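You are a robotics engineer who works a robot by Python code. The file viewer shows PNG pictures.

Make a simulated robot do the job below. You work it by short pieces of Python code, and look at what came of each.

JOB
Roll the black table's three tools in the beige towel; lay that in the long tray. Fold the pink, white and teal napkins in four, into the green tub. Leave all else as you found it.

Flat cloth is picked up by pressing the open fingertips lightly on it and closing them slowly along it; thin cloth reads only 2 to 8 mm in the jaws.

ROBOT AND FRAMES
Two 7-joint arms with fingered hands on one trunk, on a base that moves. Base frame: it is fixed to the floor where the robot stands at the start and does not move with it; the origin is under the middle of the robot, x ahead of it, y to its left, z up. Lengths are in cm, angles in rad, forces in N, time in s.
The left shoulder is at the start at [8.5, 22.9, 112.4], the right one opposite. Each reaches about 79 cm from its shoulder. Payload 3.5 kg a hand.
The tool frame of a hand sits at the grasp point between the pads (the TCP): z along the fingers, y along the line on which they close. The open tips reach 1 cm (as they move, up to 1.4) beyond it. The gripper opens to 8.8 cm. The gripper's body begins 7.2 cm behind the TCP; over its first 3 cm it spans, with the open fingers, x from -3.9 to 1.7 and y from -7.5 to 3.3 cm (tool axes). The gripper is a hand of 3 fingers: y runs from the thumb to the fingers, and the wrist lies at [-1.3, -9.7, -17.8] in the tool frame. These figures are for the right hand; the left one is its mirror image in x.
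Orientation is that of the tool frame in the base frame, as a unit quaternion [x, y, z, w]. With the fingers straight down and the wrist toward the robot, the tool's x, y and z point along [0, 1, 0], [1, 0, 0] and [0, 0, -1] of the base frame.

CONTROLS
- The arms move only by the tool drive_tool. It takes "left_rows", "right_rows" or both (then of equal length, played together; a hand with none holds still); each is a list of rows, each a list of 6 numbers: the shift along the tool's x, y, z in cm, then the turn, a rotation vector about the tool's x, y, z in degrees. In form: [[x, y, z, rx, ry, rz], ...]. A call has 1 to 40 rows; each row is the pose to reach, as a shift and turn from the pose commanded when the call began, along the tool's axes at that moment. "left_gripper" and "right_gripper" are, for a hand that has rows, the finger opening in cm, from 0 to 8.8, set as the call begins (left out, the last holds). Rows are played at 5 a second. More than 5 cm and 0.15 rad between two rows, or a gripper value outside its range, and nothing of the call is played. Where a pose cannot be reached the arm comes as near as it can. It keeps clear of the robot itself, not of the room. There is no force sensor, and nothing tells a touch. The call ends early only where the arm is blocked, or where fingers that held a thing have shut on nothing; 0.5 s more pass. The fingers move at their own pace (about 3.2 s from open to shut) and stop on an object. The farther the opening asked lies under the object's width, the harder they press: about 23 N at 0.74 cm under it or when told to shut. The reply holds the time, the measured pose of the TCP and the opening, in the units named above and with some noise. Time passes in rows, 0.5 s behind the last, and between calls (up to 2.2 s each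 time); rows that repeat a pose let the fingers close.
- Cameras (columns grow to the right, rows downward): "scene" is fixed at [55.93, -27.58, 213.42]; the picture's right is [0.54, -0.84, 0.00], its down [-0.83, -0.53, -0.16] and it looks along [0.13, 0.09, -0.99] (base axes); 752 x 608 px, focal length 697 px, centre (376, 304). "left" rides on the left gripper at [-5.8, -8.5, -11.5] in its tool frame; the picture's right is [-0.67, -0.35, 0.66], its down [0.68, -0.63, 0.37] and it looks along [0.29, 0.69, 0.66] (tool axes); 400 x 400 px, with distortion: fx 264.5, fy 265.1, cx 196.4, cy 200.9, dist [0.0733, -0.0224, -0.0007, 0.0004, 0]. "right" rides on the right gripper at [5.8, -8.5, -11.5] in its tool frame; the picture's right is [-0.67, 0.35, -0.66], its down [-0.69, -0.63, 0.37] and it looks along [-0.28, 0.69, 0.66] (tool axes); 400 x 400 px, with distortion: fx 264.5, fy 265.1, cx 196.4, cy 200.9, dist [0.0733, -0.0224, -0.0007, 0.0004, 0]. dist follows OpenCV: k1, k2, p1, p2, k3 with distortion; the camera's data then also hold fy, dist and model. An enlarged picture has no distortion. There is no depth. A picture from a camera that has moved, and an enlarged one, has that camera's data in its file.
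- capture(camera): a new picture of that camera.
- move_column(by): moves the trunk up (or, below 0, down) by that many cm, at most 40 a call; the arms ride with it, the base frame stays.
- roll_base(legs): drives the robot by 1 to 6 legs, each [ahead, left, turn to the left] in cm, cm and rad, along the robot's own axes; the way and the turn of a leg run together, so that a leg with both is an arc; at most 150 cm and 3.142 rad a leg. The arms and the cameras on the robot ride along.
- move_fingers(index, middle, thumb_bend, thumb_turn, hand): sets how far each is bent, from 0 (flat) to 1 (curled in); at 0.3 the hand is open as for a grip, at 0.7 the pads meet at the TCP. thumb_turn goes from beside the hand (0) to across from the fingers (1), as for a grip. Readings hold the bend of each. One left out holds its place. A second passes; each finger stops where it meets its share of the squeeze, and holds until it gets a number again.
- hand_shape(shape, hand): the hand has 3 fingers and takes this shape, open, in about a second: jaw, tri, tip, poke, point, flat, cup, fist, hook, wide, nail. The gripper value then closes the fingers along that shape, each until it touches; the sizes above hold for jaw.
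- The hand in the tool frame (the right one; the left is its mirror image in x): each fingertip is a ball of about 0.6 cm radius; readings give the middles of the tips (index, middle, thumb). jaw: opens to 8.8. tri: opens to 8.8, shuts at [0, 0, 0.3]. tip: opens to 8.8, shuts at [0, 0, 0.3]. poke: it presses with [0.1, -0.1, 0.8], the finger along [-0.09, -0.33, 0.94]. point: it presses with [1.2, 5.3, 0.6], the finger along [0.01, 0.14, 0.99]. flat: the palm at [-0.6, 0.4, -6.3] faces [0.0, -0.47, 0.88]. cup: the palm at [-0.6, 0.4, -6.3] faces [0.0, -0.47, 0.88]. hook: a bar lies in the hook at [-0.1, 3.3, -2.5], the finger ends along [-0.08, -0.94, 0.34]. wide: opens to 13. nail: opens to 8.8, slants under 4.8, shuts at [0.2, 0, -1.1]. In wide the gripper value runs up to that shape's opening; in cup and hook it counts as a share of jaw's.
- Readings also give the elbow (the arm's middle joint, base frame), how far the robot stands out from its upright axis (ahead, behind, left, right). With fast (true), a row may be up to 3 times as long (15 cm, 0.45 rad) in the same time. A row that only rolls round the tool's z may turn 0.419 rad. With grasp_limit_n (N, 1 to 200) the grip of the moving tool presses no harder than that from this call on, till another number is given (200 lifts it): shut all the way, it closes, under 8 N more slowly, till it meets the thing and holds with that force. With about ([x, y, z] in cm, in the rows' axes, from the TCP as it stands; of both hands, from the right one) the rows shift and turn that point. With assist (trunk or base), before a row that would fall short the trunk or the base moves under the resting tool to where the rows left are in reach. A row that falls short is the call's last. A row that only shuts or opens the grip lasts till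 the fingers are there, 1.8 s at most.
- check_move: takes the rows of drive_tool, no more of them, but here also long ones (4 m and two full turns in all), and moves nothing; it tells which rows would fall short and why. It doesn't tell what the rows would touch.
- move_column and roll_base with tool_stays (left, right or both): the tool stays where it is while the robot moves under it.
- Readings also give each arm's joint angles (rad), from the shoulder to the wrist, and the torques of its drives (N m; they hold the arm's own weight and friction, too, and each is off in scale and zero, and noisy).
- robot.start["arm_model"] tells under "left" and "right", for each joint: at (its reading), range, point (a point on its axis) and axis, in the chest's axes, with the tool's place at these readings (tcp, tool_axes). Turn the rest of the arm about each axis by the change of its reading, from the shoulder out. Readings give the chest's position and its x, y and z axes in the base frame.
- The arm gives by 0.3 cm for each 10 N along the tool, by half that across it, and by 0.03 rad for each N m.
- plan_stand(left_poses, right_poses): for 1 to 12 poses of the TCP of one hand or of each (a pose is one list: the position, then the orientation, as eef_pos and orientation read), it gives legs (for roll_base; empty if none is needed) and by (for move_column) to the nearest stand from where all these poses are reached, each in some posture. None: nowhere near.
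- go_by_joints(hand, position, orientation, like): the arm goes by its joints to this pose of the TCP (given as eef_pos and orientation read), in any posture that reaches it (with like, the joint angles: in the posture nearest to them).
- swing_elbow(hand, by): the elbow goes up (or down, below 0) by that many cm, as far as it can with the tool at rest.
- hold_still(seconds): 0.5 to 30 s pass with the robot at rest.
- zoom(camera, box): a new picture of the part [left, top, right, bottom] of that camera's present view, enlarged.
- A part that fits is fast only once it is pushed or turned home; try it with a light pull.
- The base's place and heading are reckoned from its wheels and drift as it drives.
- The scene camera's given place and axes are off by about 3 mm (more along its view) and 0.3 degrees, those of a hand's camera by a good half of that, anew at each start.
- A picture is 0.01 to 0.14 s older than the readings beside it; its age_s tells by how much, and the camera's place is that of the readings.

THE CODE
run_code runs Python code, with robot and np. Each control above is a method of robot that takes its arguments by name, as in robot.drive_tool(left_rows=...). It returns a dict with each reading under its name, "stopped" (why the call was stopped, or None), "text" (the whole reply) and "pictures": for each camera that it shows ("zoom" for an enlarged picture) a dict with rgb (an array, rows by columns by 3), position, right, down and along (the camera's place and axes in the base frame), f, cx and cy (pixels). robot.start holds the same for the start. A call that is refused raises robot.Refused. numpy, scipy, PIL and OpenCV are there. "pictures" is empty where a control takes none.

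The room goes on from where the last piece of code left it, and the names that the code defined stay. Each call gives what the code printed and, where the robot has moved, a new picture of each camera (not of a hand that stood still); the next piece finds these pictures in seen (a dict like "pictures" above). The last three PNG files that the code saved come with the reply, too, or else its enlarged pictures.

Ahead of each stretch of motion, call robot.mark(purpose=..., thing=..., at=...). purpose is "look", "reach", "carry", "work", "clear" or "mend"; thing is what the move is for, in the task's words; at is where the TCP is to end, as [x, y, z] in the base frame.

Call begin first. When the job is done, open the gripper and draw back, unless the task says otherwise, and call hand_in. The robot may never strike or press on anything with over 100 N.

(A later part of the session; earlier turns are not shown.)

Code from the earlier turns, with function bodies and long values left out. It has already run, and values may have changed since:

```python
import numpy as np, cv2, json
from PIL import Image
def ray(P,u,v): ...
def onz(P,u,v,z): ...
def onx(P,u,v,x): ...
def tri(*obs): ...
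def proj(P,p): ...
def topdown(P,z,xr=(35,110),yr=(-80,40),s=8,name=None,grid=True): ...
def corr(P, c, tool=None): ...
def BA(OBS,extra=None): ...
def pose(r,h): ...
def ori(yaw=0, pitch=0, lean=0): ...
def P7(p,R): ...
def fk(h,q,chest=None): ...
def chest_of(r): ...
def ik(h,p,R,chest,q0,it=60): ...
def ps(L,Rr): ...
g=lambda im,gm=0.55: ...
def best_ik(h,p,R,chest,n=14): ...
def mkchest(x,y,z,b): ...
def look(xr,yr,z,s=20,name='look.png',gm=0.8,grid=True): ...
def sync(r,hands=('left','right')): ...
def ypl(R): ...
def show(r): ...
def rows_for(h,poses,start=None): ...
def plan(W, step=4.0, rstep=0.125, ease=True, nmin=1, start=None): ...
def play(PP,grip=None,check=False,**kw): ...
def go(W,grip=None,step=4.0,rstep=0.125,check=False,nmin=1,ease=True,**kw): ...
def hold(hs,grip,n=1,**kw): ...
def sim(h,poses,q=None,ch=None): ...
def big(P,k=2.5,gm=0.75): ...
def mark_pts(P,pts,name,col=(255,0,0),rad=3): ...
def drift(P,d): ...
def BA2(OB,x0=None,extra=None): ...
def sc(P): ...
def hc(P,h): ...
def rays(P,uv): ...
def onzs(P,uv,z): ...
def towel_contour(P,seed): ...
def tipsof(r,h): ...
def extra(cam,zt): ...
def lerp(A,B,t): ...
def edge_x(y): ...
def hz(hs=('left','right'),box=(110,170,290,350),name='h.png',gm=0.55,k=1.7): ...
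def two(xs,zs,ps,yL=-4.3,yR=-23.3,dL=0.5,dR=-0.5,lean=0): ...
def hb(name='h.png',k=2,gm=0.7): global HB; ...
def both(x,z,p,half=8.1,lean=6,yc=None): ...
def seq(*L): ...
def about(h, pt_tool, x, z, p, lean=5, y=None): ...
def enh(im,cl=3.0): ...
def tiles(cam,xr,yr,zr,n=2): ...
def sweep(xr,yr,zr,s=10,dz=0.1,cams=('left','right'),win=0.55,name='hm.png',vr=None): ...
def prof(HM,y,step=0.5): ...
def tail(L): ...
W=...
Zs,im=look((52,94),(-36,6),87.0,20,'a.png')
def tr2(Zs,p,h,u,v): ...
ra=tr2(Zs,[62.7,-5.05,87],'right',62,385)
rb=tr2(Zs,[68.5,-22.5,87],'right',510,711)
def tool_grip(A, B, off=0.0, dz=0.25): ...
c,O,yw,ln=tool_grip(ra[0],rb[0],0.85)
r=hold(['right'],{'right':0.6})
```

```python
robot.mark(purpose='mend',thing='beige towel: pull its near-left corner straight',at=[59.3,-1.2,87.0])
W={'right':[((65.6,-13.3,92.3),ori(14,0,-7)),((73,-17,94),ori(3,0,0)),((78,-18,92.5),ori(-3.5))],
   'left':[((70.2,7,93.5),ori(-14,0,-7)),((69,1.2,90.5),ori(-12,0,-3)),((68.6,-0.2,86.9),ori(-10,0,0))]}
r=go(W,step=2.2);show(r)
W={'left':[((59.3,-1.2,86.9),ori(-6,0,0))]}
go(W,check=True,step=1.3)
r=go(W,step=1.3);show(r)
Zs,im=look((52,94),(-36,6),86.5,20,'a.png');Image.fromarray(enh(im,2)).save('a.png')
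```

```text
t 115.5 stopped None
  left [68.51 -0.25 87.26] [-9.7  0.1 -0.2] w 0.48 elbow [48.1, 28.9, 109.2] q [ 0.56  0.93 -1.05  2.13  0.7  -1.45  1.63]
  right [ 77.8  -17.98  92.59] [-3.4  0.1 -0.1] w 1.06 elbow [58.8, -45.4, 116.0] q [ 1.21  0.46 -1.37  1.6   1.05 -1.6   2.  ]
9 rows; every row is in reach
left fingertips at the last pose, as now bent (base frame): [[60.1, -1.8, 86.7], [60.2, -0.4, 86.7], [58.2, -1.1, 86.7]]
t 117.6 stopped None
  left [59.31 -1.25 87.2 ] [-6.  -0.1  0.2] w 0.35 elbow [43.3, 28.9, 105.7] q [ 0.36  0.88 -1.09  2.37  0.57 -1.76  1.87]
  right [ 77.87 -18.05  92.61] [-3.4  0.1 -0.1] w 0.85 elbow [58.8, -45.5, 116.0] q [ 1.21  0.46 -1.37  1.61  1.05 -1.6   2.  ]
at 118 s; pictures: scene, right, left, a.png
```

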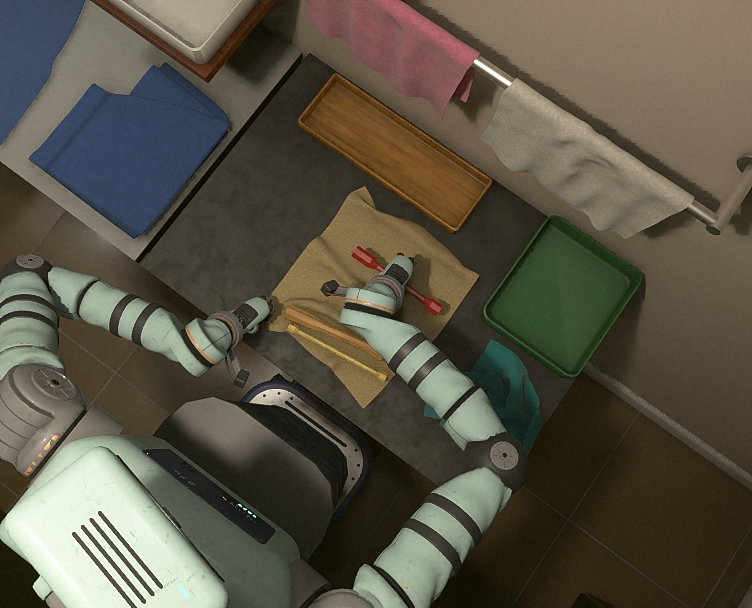

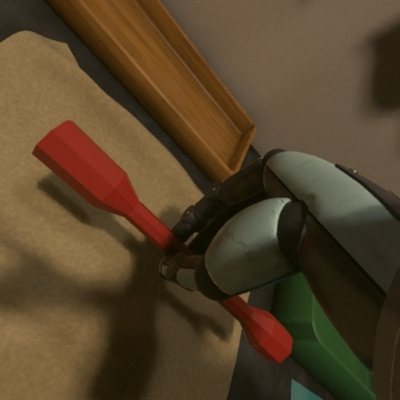

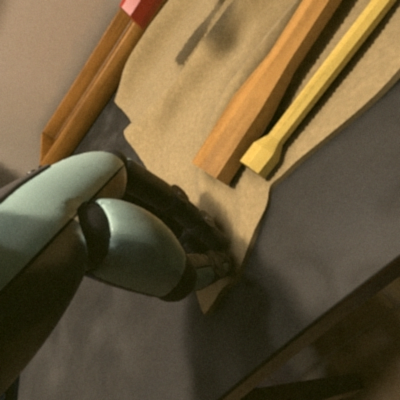

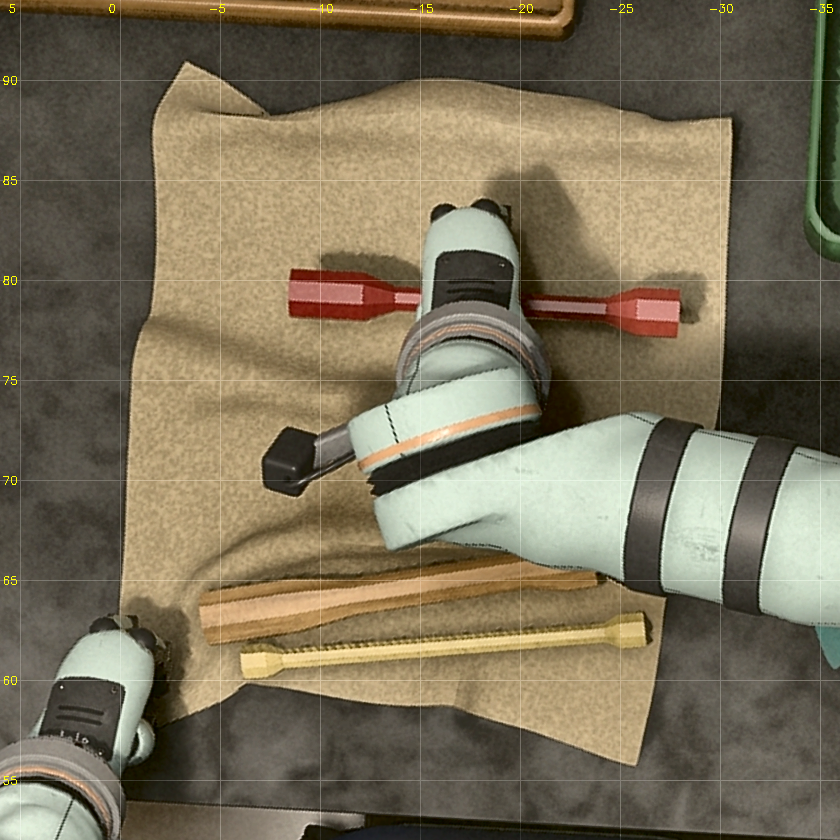

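```python
W={'left':[((57.7,-1.2,86.9),ori(-5,0,0))]}
r=go(W,step=0.8);show(r)
Zs,im=look((52,94),(-36,6),86.5,20,'a.png');Image.fromarray(enh(im,2)).save('a.png')
HM=sweep((72,92),(-31,-1),(85.6,89.6),s=12,dz=0.1,win=0.45,cams=('right',))
for y in (-4,-7,-10,-13): prof(HM,y,.8)
```

```text
t 118.7 stopped None
  left [57.72 -1.27 87.21] [-4.8 -0.3  0.2] w 0.32 elbow [42.0, 28.8, 104.9] q [ 0.31  0.87 -1.1   2.41  0.53 -1.82  1.9 ]
  right [ 77.88 -18.05  92.6 ] [-3.4  0.1 -0.1] w 0.85 elbow [58.8, -45.5, 116.0] q [ 1.21  0.46 -1.37  1.61  1.05 -1.6   2.  ]
y -4 84.6:86.3 85.4:86.4 86.3:86.7 87.1:87.4 87.9:89.1 89.6:86.4 90.4:86.4 91.3:86.4
y -7 82.9:86.3 83.8:86.3 84.6:86.3 85.4:86.4 86.3:86.5 87.1:88.2 87.9:88.2
y -10 79.6:87.7 80.4:87.8 82.1:85.7 86.3:86.5 87.1:86.8 87.9:88.0 88.8:87.9 89.6:87.8
y -13 72.9:85.6 73.8:88.6 74.6:86.3 75.4:86.3 76.3:86.4 77.1:88.4 77.9:88.2 78.8:88.0 79.6:88.0 80.4:89.2 81.3:85.7 82.1:85.7 86.3:86.4 87.1:86.7 87.9:87.5 89.6:86.5 90.4:86.4 91.3:86.4
at 119 s; pictures: scene, left, a.png, hm.png
```

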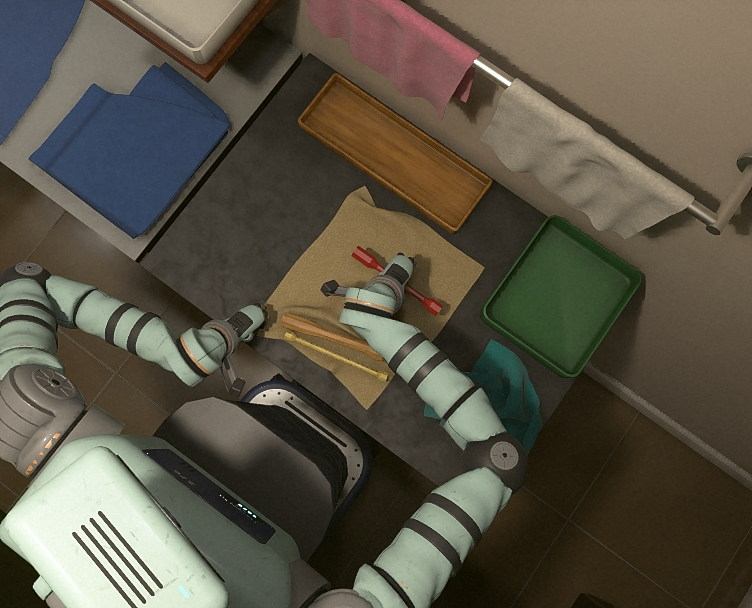

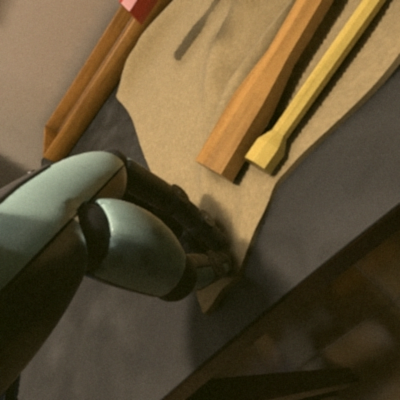

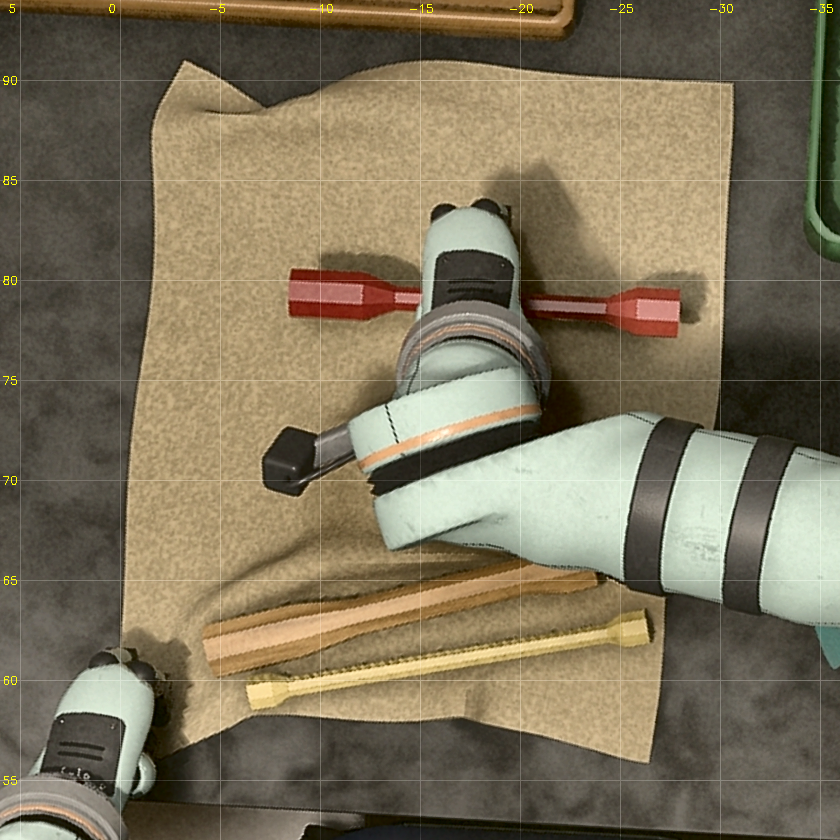

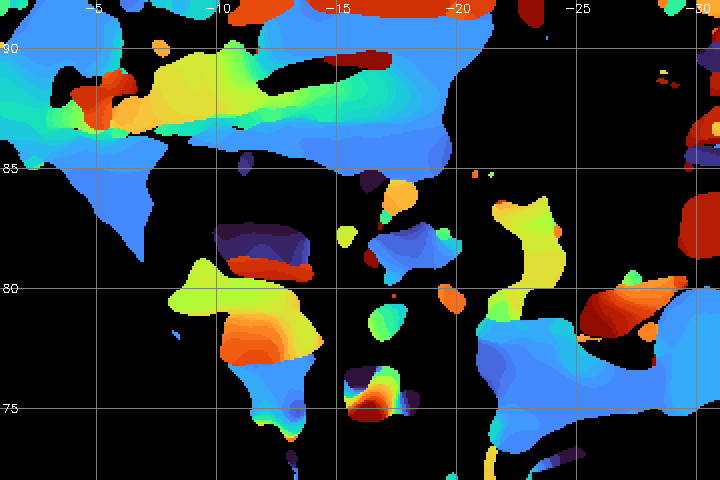

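```python
robot.mark(purpose='carry',thing='red tool onto the beige towel',at=[80.1,-15.3,87.5])
W={'right':[((79.3,-16.3,91),ori(-3.6)),((80.1,-15.4,87.45),ori(-3.8))],'left':[((58.6,-0.9,89),ori(-4)),((63,1.5,92.5),ori(0))]}
r=go(W,step=1.6,grip={'left':3.4});show(r)
robot.mark(purpose='clear',thing='red tool',at=[72,-32,96])
r=hold(['right'],{'right':2.4})
W={'right':[((80,-15.6,91),ori(-3.8)),((76,-27,95),ori(0)),((68,-35,95),ori(5))],'left':[((63.3,0.5,93),ori(2)),((63.6,-5,93.5),ori(8)),((63.8,-13.2,92),ori(12.5))]}
robot.mark(purpose='reach',thing='wooden tool',at=[63.8,-13.2,87.7])
r=go(W,step=3.2);show(r)
Zs,im=look((52,94),(-36,6),87.3,20,'a.png');hb()
```

```text
t 120.5 stopped None
  left [62.9   1.48 92.71] [-0.2  0.1 -0.1] w 3.38 elbow [44.9, 30.2, 108.2] q [ 0.42  0.95 -0.9   2.44  0.85 -1.9   1.92]
  right [ 79.99 -15.31  87.61] [-3.4  0.1 -0.1] w 0.99 elbow [58.4, -41.1, 113.5] q [ 1.18  0.3  -1.4   1.32  0.93 -1.44  1.91]
t 125.1 stopped None
  left [ 63.7  -13.4   92.13] [12.6 -0.   0.2] w 3.38 elbow [48.2, 11.9, 99.6] q [ 0.52  0.27 -0.98  2.09  0.96 -2.6   2.4 ]
  right [ 67.93 -35.02  95.09] [4.9 0.1 0.1] w 2.44 elbow [48.6, -63.1, 120.6] q [ 1.02  1.14 -1.35  2.26  0.93 -1.4   1.83]
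at 125 s; pictures: scene, right, left, a.png, h.png
```

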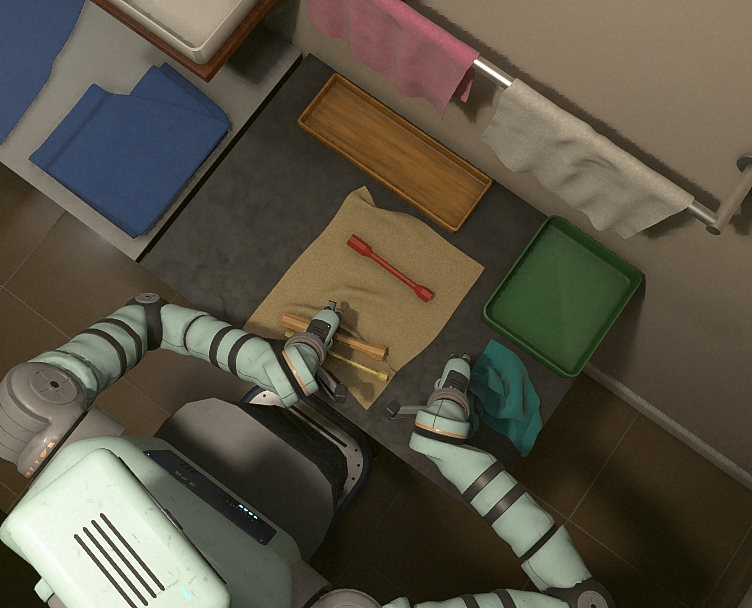

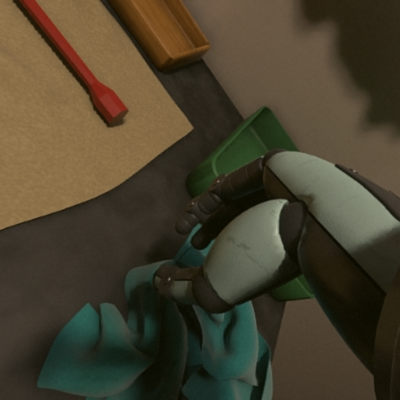

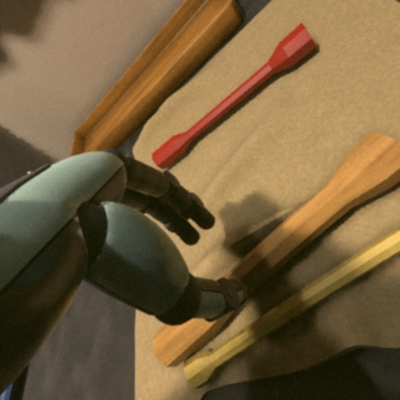

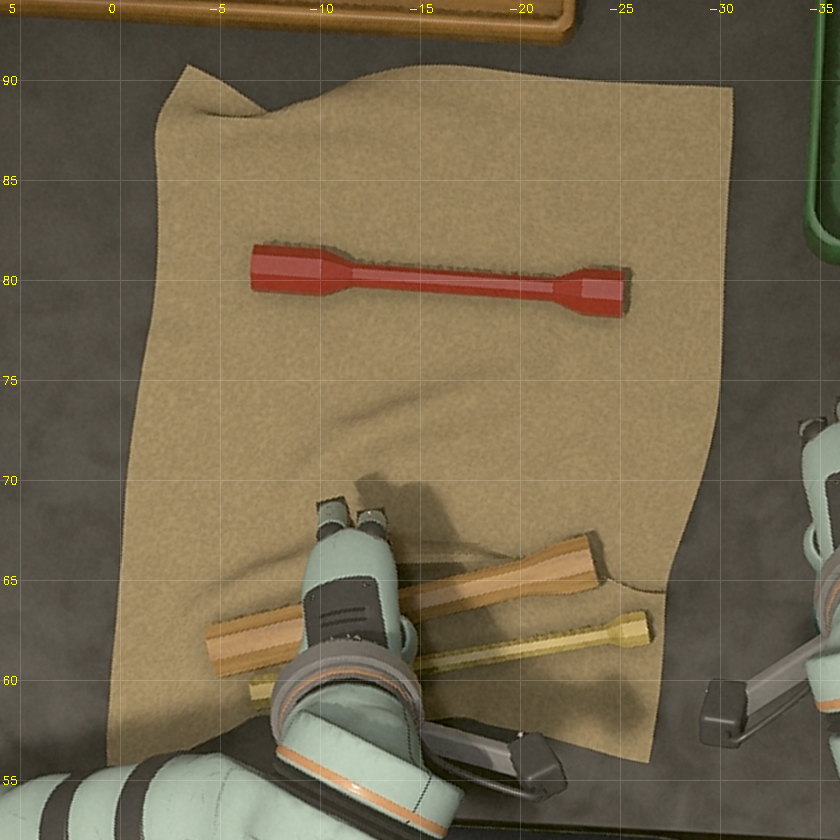

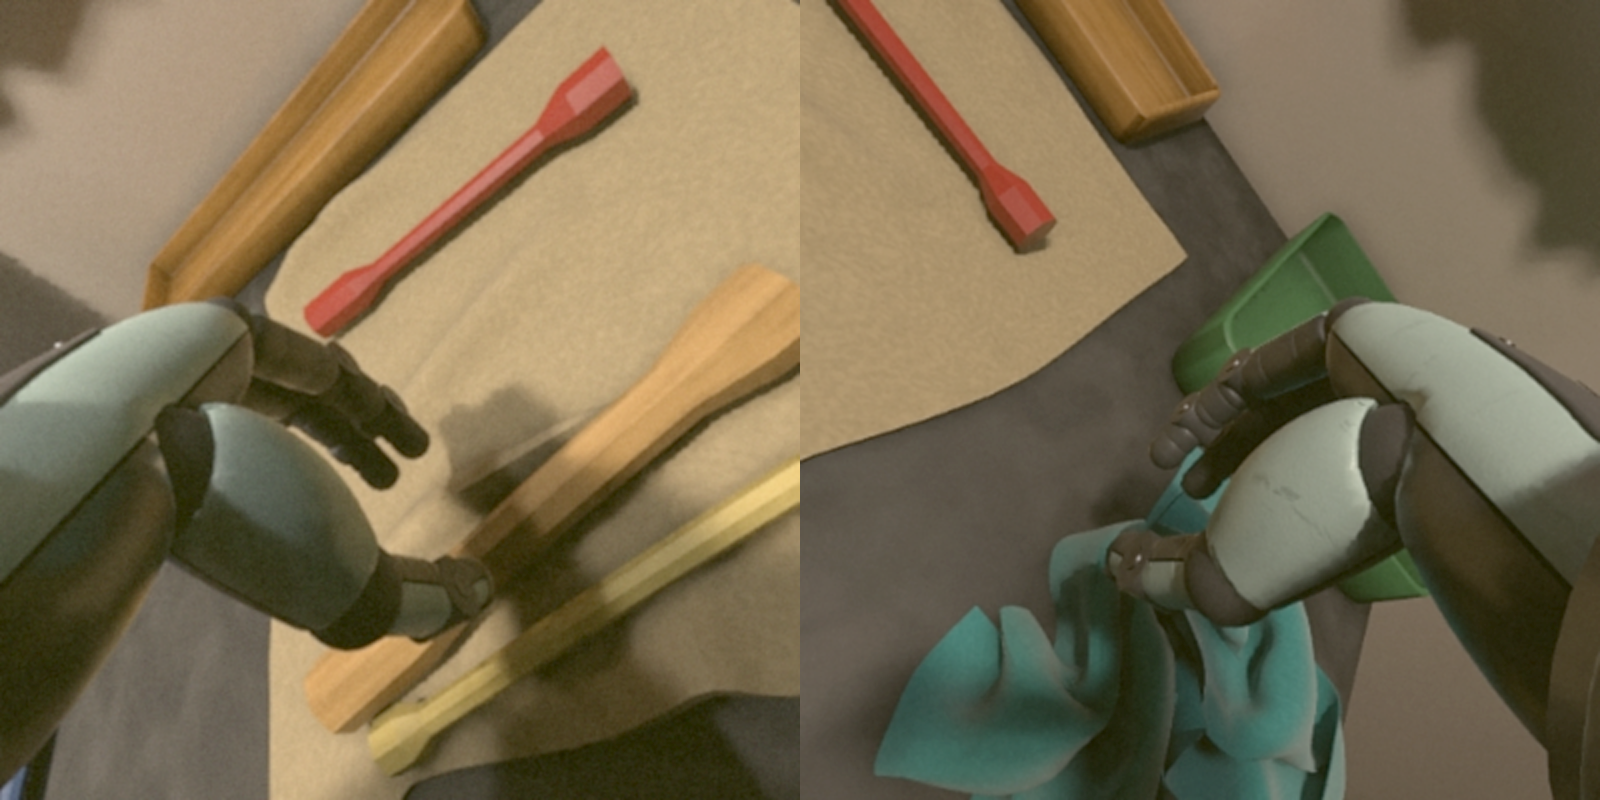

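```python
wa=tr2(Zs,[61.45,-4.55,87.3],'left',322,708);print(wa)
def axis_z(h,p,u,v): return tr2(Zs,p,h,u,v)
# mid-shaft line constraint: intersect scene ray of the shaft centre with the hand camera's plane through the shaft
def plane_hit(Zs,p,P,a,b):
    o,d=ray(Zs,*proj(Zs,p)[0]);o2,d1=ray(P,*a);_,d2=ray(P,*b);n=np.cross(d1,d2);return o+d*((o2-o)@n)/(d@n)
print(plane_hit(Zs,[64.15,-16,87.3],HB['left'],(520,540),(655,410)),plane_hit(Zs,[61.2,-17,87.3],HB['left'],(520,645),(780,493)))
HM=sweep((58,72),(-24,-4),(85.6,89.6),s=14,dz=0.1,win=0.35,cams=('left',))
for y in (-8,-15,-17,-19): prof(HM,y,.5)
```

```text
(array([61.26, -4.67, 88.18]), [0.16, 0.16])
[ 64.136 -16.019  87.512] [ 61.188 -17.023  87.589]
y -8 60.6:88.4 61.1:88.4 61.6:88.4 62.1:88.2 64.6:88.7 69.6:87.9
y -15 63.1:87.1 63.6:88.9 64.1:88.6 64.6:88.4 65.1:88.3 65.6:88.0 66.1:87.9 66.6:87.8 68.1:86.4 68.6:86.4 69.1:86.2 69.6:86.1 70.1:86.1 70.6:86.2 71.1:86.3 71.6:86.3
y -17 58.1:89.0 58.6:89.0 59.1:88.8 59.6:88.6 60.1:88.3 60.6:87.8 61.1:88.0 61.6:88.0 62.1:87.6 62.6:87.4 63.1:87.3 63.6:87.1 64.1:89.1 64.6:88.6 65.1:88.4 65.6:88.1 66.1:85.7 66.6:85.8 67.6:86.5 68.1:86.4 68.6:86.3 69.1:86.2 69.6:86.2
y -19 60.1:88.6 60.6:88.0 61.1:87.7 61.6:87.9 62.1:87.7 62.6:87.2 63.1:87.7 63.6:87.6 64.1:87.4 64.6:89.0 65.1:88.9 65.6:86.3 71.1:87.9
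at 125 s; pictures: hm.png
```

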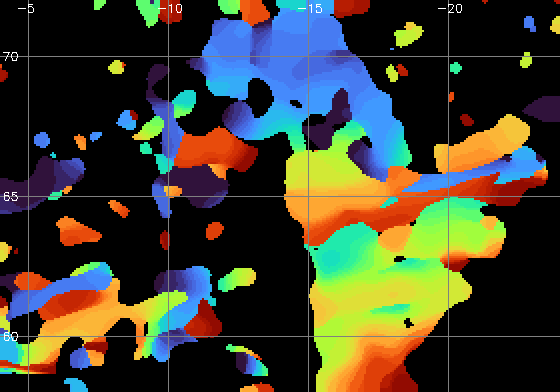

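```python
c,O,yw,ln=tool_grip(np.array([61.45,-4.55,87.35]),np.array([65.95,-23.7,87.65]),0.6,0.3);print(c,yw,ln)
r=go({'left':[(c+[0.08,0,-0.1],O)]},grip={'left':2.6},step=1.4,grasp_limit_n=7)
r=hold(['left'],{'left':1.25});show(r);print(r['left_fingertips'])
```

```text
[ 63.563 -13.541  87.791] 13.223842349215758 -0.8737157614976029
t 128.6 stopped None
  left [ 63.58 -13.55  87.83] [13.1  0.2 -0.7] w 1.45 elbow [49.3, 13.7, 100.5] q [ 0.56  0.34 -1.11  2.    0.84 -2.35  2.4 ]
  right [ 67.94 -35.02  95.1 ] [5.1 0.1 0.1] w 2.44 elbow [48.6, -63.1, 120.5] q [ 1.02  1.14 -1.34  2.26  0.93 -1.4   1.83]
[[-0.5, 1.22, 0.32], [0.86, 1.34, 0.42], [-0.02, -1.41, 0.25]]
at 129 s; pictures: scene, left
```

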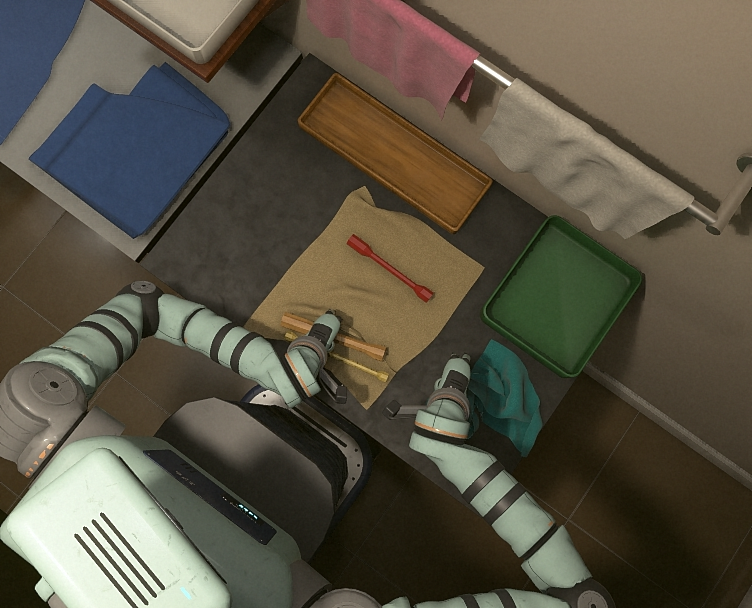

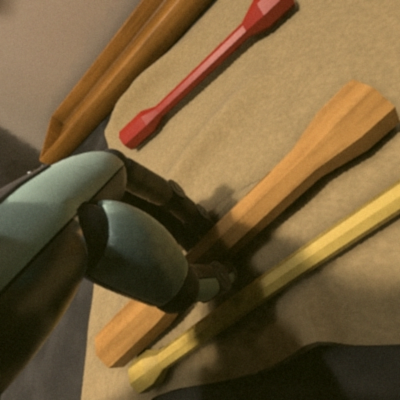

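```python
robot.mark(purpose='carry',thing='wooden tool to the red one on the towel',at=[76.9,-15.2,87.7])
r=go({'left':[((63.8,-13.6,89.5),ori(13)),((65,-13.8,91),ori(11))]},step=1.4);show(r)
```

```text
t 130.1 stopped None
  left [ 64.94 -13.83  91.09] [11.3  0.2  0. ] w 1.31 elbow [50.0, 12.7, 100.9] q [ 0.59  0.31 -1.02  2.04  0.94 -2.46  2.36]
  right [ 67.92 -34.95  95.08] [5.1 0.1 0.1] w 2.44 elbow [48.7, -63.0, 120.5] q [ 1.02  1.13 -1.35  2.26  0.92 -1.4   1.83]
at 130 s; pictures: scene, left
```

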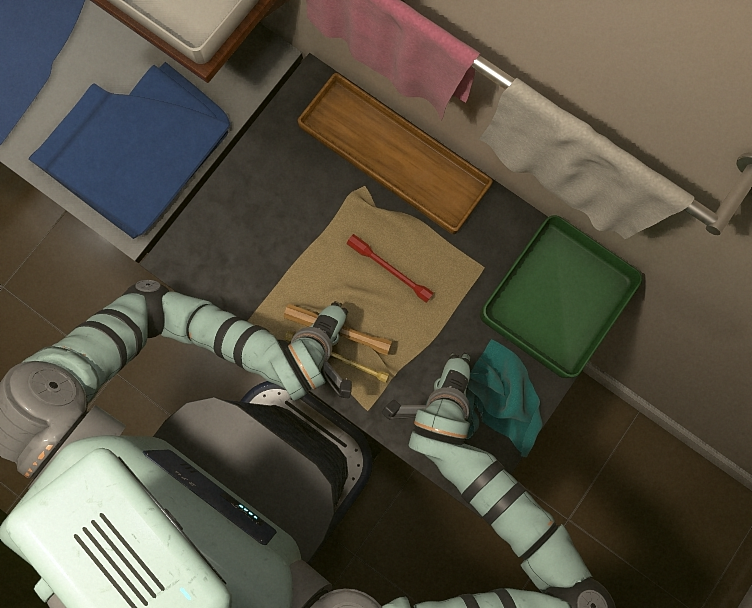

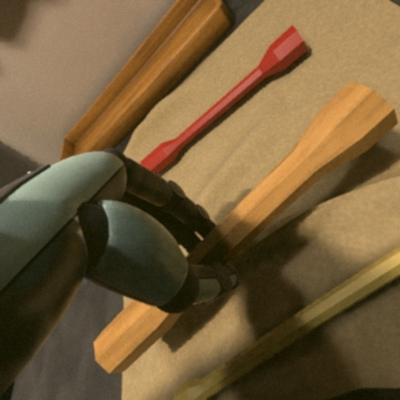

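```python
r=go({'left':[((72,-14.6,91.3),ori(1)),((76.7,-15.1,89.8),ori(-3.6)),((76.9,-15.1,87.62),ori(-3.8))]},step=2.0);show(r)
robot.mark(purpose='clear',thing='wooden tool',at=[80,3,95])
r=hold(['left'],{'left':2.1})
robot.mark(purpose='reach',thing='yellow tool',at=[61,-16.4,87.3])
W={'left':[((76.7,-15.0,91.2),ori(-3.8)),((79,-3,95),ori(-5,0,-3)),((82,4,95),ori(-6,0,-5))],'right':[((67.6,-34.5,95),ori(5)),((63,-24,94),ori(8)),((61.05,-16.4,91),ori(9.7))]}
r=go(W,step=3.2,grip={'right':2.2});show(r)
Zs,im=look((52,94),(-36,6),87.0,20,'a.png');hb()
```

```text
t 132.4 stopped None
  left [ 76.81 -15.11  87.75] [-3.6 -0.2  0.1] w 1.13 elbow [56.7, 13.6, 107.3] q [ 0.87  0.42 -1.11  1.62  0.78 -1.63  1.78]
  right [ 67.92 -34.95  95.08] [4.9 0.1 0.1] w 2.44 elbow [48.7, -63.1, 120.5] q [ 1.02  1.14 -1.35  2.26  0.92 -1.4   1.83]
t 136.3 stopped None
  left [81.86  3.98 95.12] [-5.8  0.1 -4.9] w 2.0 elbow [52.5, 28.4, 113.9] q [ 0.77  0.97 -0.84  1.79  1.08 -1.29  1.3 ]
  right [ 60.9  -16.35  91.11] [9.8 0.4 0.3] w 2.09 elbow [55.6, -47.8, 110.9] q [ 1.02  0.48 -1.48  2.14  0.96 -1.95  2.26]
at 136 s; pictures: scene, right, left, a.png, h.png
```

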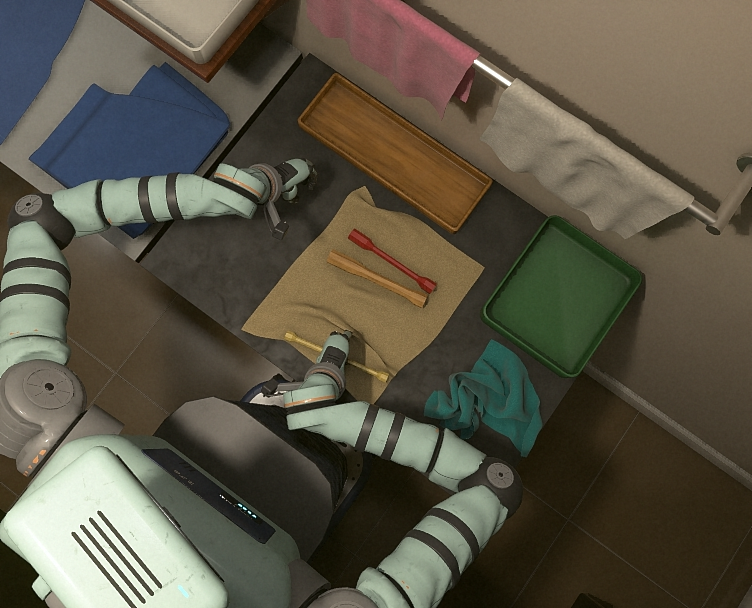

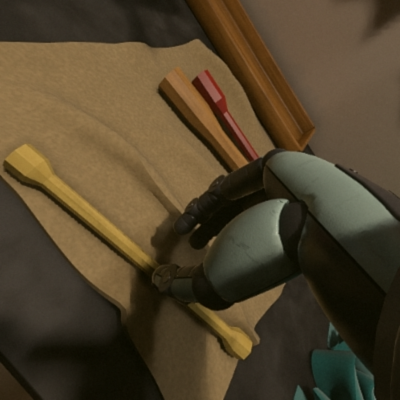

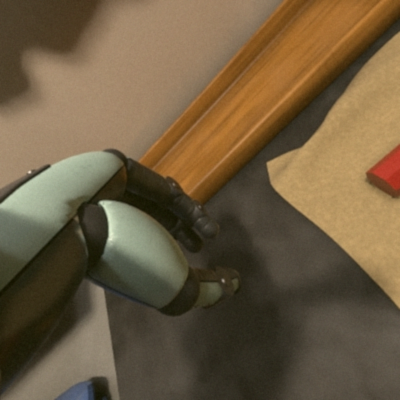

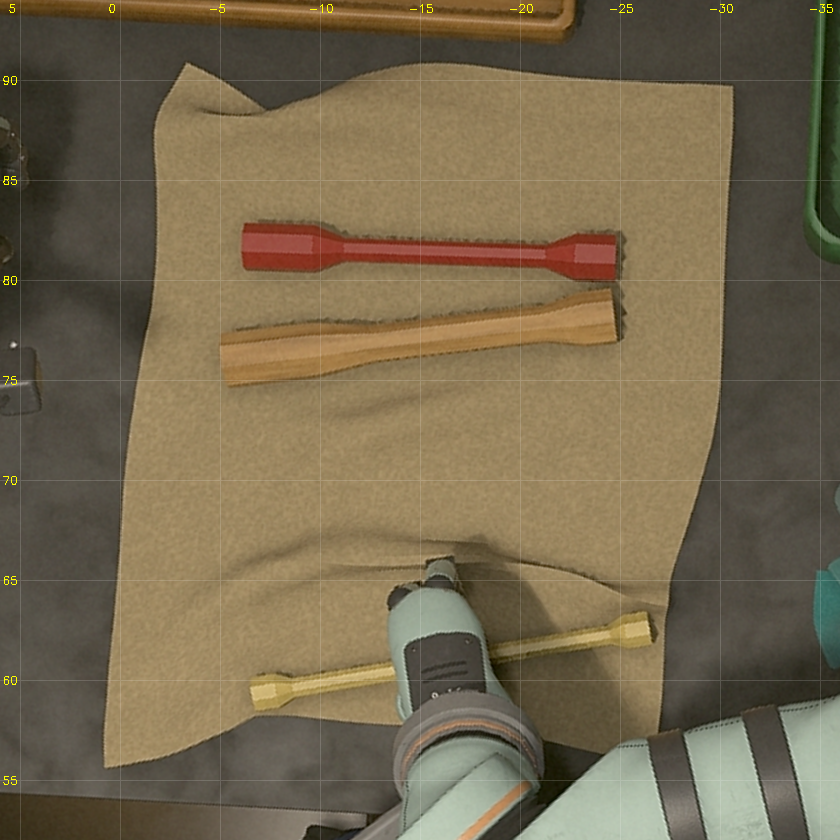

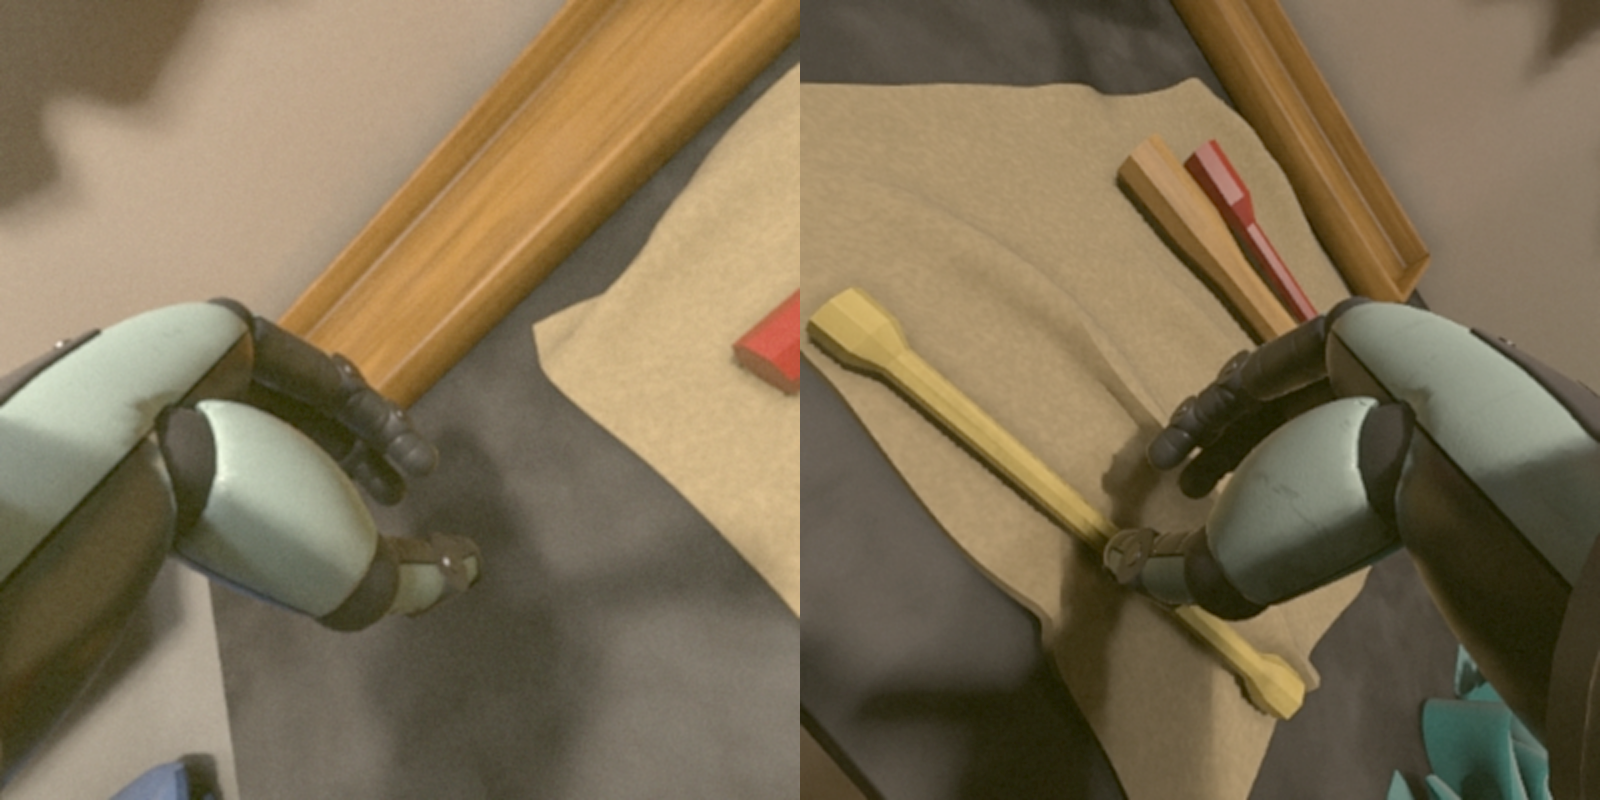

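```python
ya=tr2(Zs,[59.25,-6.55,87],'right',32,308);yb=tr2(Zs,[62.65,-26.45,87],'right',493,703);print(ya,yb,plane_hit(Zs,[60.3,-12,87],HB['right'],(130,392),(300,527)))
zax=max(87.0,(ya[0][2]+yb[0][2])/2);print(zax)
c,O,yw,ln=tool_grip(np.array([59.25,-6.55,zax]),np.array([62.65,-26.45,zax]),0.15,0.25);print(c,yw)
```

```text
(array([59.26, -6.64, 87.27]), [0.05, 0.05]) (array([ 62.53, -26.52,  87.57]), [0.11, 0.11]) [ 60.298 -12.007  87.062]
87.41999999999999
[ 60.925 -16.352  87.67 ] 9.69560992338242
at 136 s; pictures: none, as the robot has not moved
```

```python
r=go({'right':[((61.05,-16.42,87.17),ori(9.6))]},step=1.4,grasp_limit_n=7)
r=hold(['right'],{'right':0.45});show(r);print(r['right_fingertips'])
robot.mark(purpose='carry',thing='yellow tool to the other two on the towel',at=[79.5,-15.6,88.8])
r=go({'right':[((61.3,-16.4,89),ori(9.6)),((63,-16.3,90.8),ori(9))]},step=1.4);show(r);print(r['right_fingertips'])
```

```text
t 138.9 stopped None
  left [81.86  3.98 95.14] [-5.8  0.1 -4.9] w 2.0 elbow [52.5, 28.4, 113.9] q [ 0.77  0.97 -0.84  1.79  1.08 -1.28  1.3 ]
  right [ 60.95 -16.34  87.32] [9.7 0.4 0.3] w 0.62 elbow [54.6, -47.7, 109.3] q [ 0.97  0.47 -1.53  2.05  0.83 -1.84  2.21]
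[[0.56, 0.57, 0.26], [-0.92, 0.78, 0.16], [0.0, -0.6, 0.07]]
t 140.4 stopped None
  left [81.88  4.   95.12] [-5.8  0.1 -4.9] w 2.0 elbow [52.5, 28.5, 113.9] q [ 0.77  0.97 -0.83  1.8   1.08 -1.29  1.3 ]
  right [ 62.95 -16.3   90.98] [ 9.2  0.2 -0.1] w 0.48 elbow [56.0, -47.7, 111.4] q [ 1.04  0.49 -1.46  2.09  0.96 -1.89  2.21]
[[0.48, 0.7, 0.32], [-0.92, 0.81, 0.3], [0.05, -0.71, 0.16]]
at 140 s; pictures: scene, right
```

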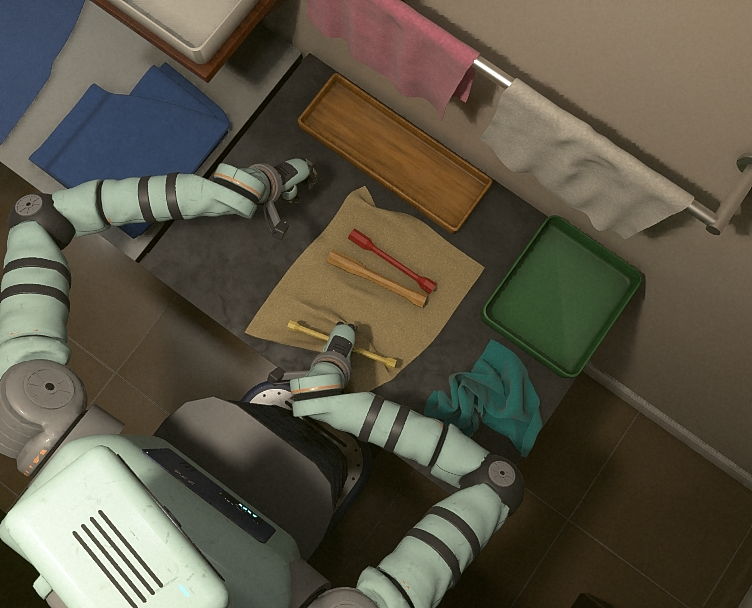

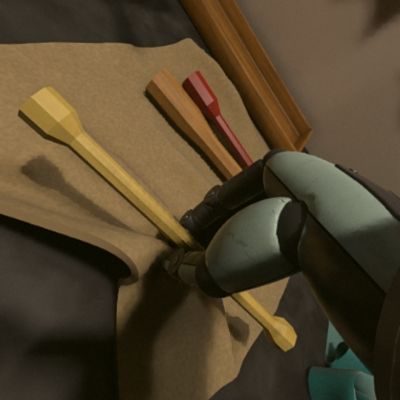

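```python
robot.mark(purpose='mend',thing='yellow tool: free the towel caught with it',at=[60.2,-16.4,87.6])
r=go({'right':[((61.6,-16.4,89),ori(9.3)),((60.4,-16.4,87.45),ori(9.3))]},step=1.4)
r=hold(['right'],{'right':2.2});show(r)
Zs,im=look((52,75),(-32,2),87.0,26,'a.png');hb()
```

```text
t 143.1 stopped None
  left [81.87  4.   95.13] [-5.8  0.1 -4.9] w 2.0 elbow [52.5, 28.5, 113.9] q [ 0.77  0.97 -0.83  1.8   1.08 -1.29  1.3 ]
  right [ 60.3  -16.35  87.58] [ 9.2  0.2 -0.1] w 2.16 elbow [54.7, -47.4, 109.1] q [ 0.97  0.46 -1.54  2.08  0.85 -1.89  2.26]
at 143 s; pictures: scene, right, a.png, h.png
```

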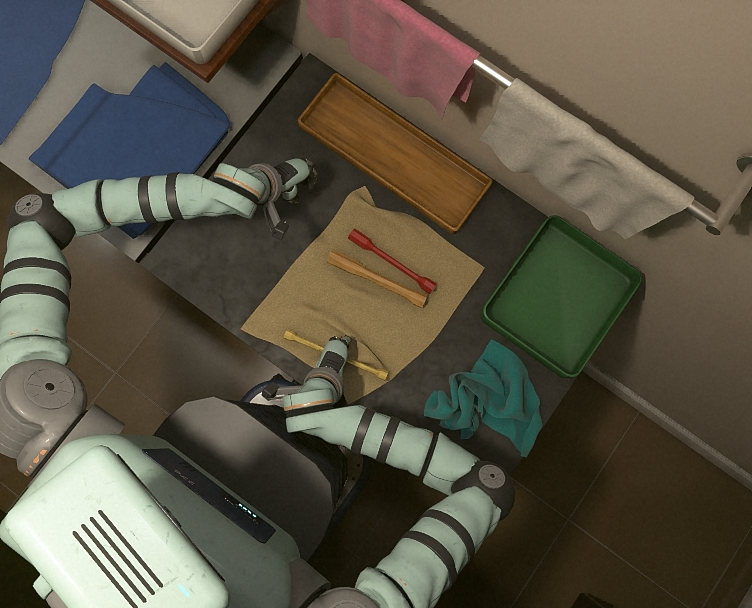

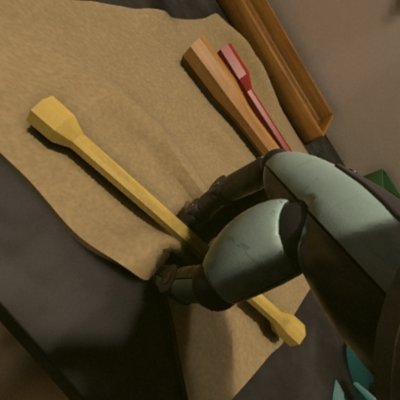

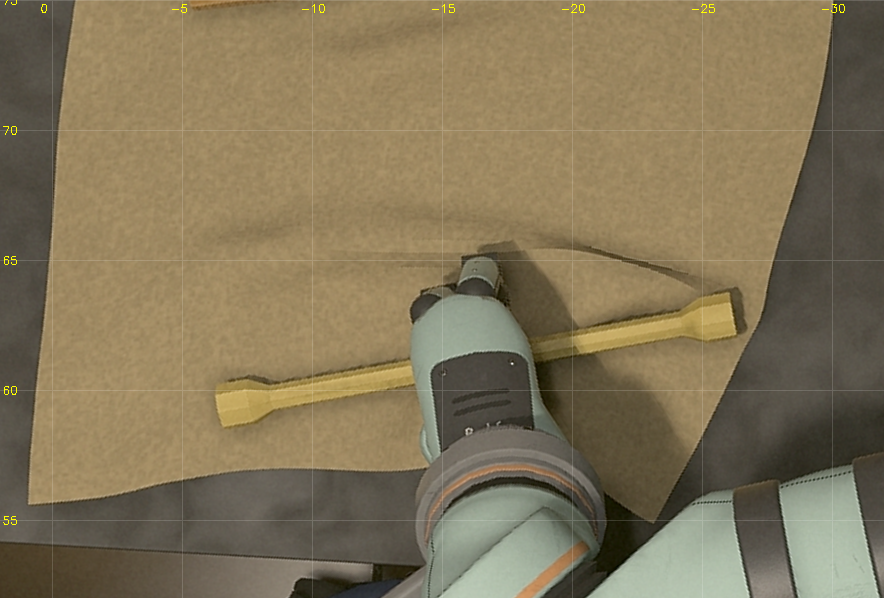

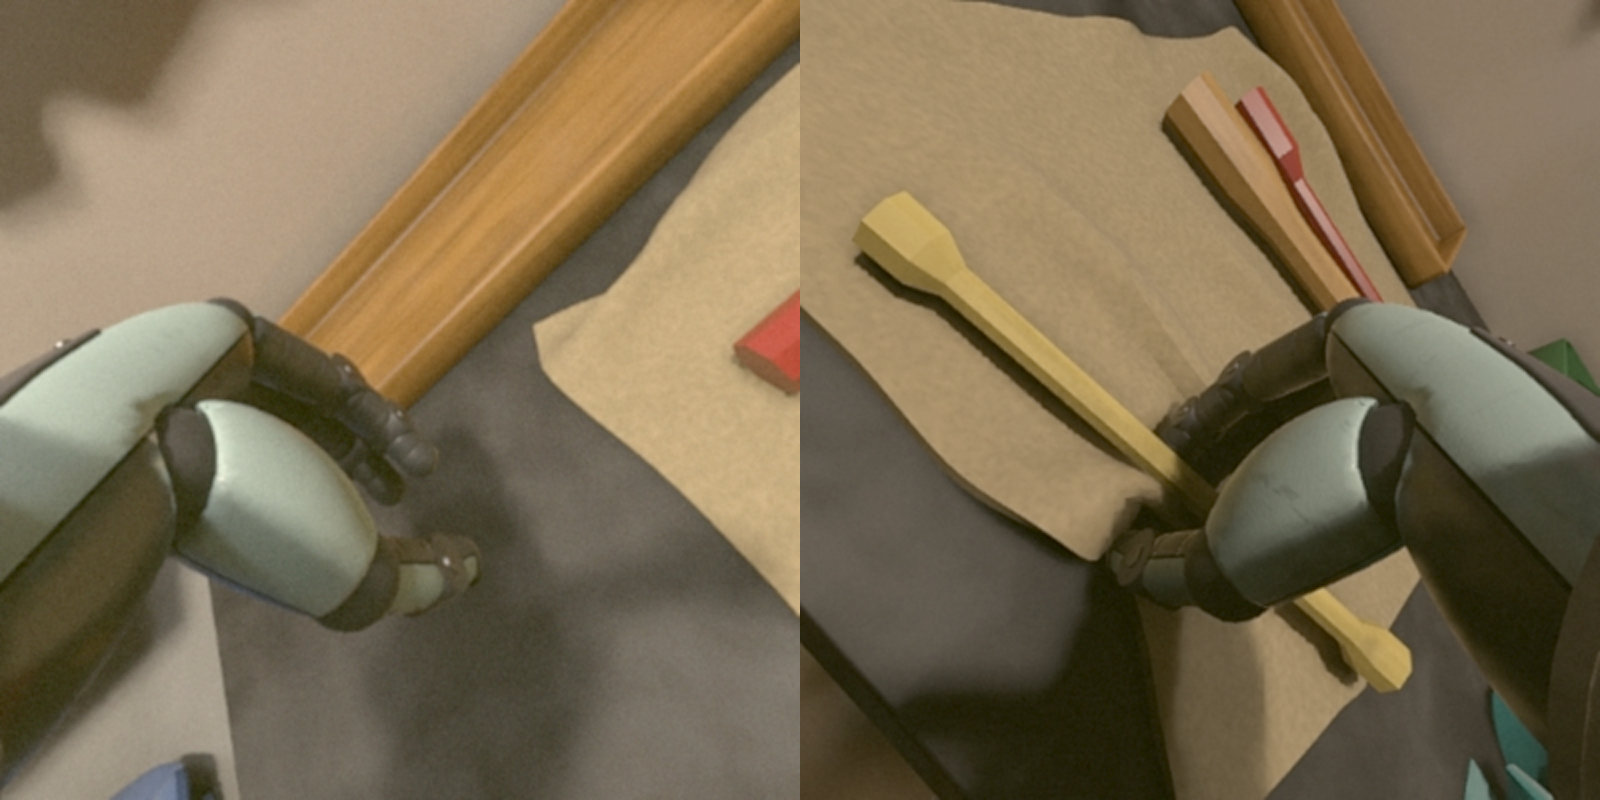

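```python
r=go({'right':[((60.5,-16.2,89.3),ori(9.6)),((60.7,-14.8,90.3),ori(10))]},step=1.3);show(r)
Zs,im=look((52,75),(-32,2),87.2,26,'a.png');hb()
HM=sweep((54,68),(-26,-5),(85.6,89.6),s=14,dz=0.1,win=0.35,cams=('right',))
for y in (-8,-10,-12): prof(HM,y,.5)
```

```text
t 144.8 stopped None
  left [81.88  4.01 95.12] [-5.8  0.1 -4.9] w 2.0 elbow [52.5, 28.5, 113.9] q [ 0.77  0.97 -0.83  1.8   1.08 -1.29  1.3 ]
  right [ 60.58 -14.72  90.43] [ 9.8  0.3 -0.1] w 2.16 elbow [55.51, -46.0, 109.7] q [ 1.01  0.42 -1.47  2.1   0.96 -1.99  2.27]
y -8 56.6:86.6 57.1:86.6 57.6:86.6 58.1:86.5 58.6:86.5 59.1:87.3 59.6:87.3 60.1:87.5 60.6:87.4 61.1:87.5 61.6:87.5 62.6:85.6 63.6:86.5 64.1:86.7 64.6:87.2 65.1:87.2 65.6:87.0 67.1:86.4
y -10 56.1:86.6 56.6:86.6 57.1:86.6 57.6:86.6 58.1:86.5 58.6:86.4 59.1:86.4 59.6:87.5 60.1:87.4 60.6:87.3 61.1:87.4 61.6:87.7 62.1:87.7 62.6:85.6 63.6:86.4 64.1:86.5 64.6:89.2 65.1:87.3 65.6:87.3 66.1:87.2 67.1:86.5 67.6:86.4
y -12 57.1:86.5 58.6:87.5 59.1:87.4 61.6:87.4 62.6:85.8 63.1:85.6 65.1:87.3 65.6:87.3 66.1:87.3 67.1:86.6 67.6:86.5
at 146 s; pictures: scene, right, a.png, h.png, hm.png
```

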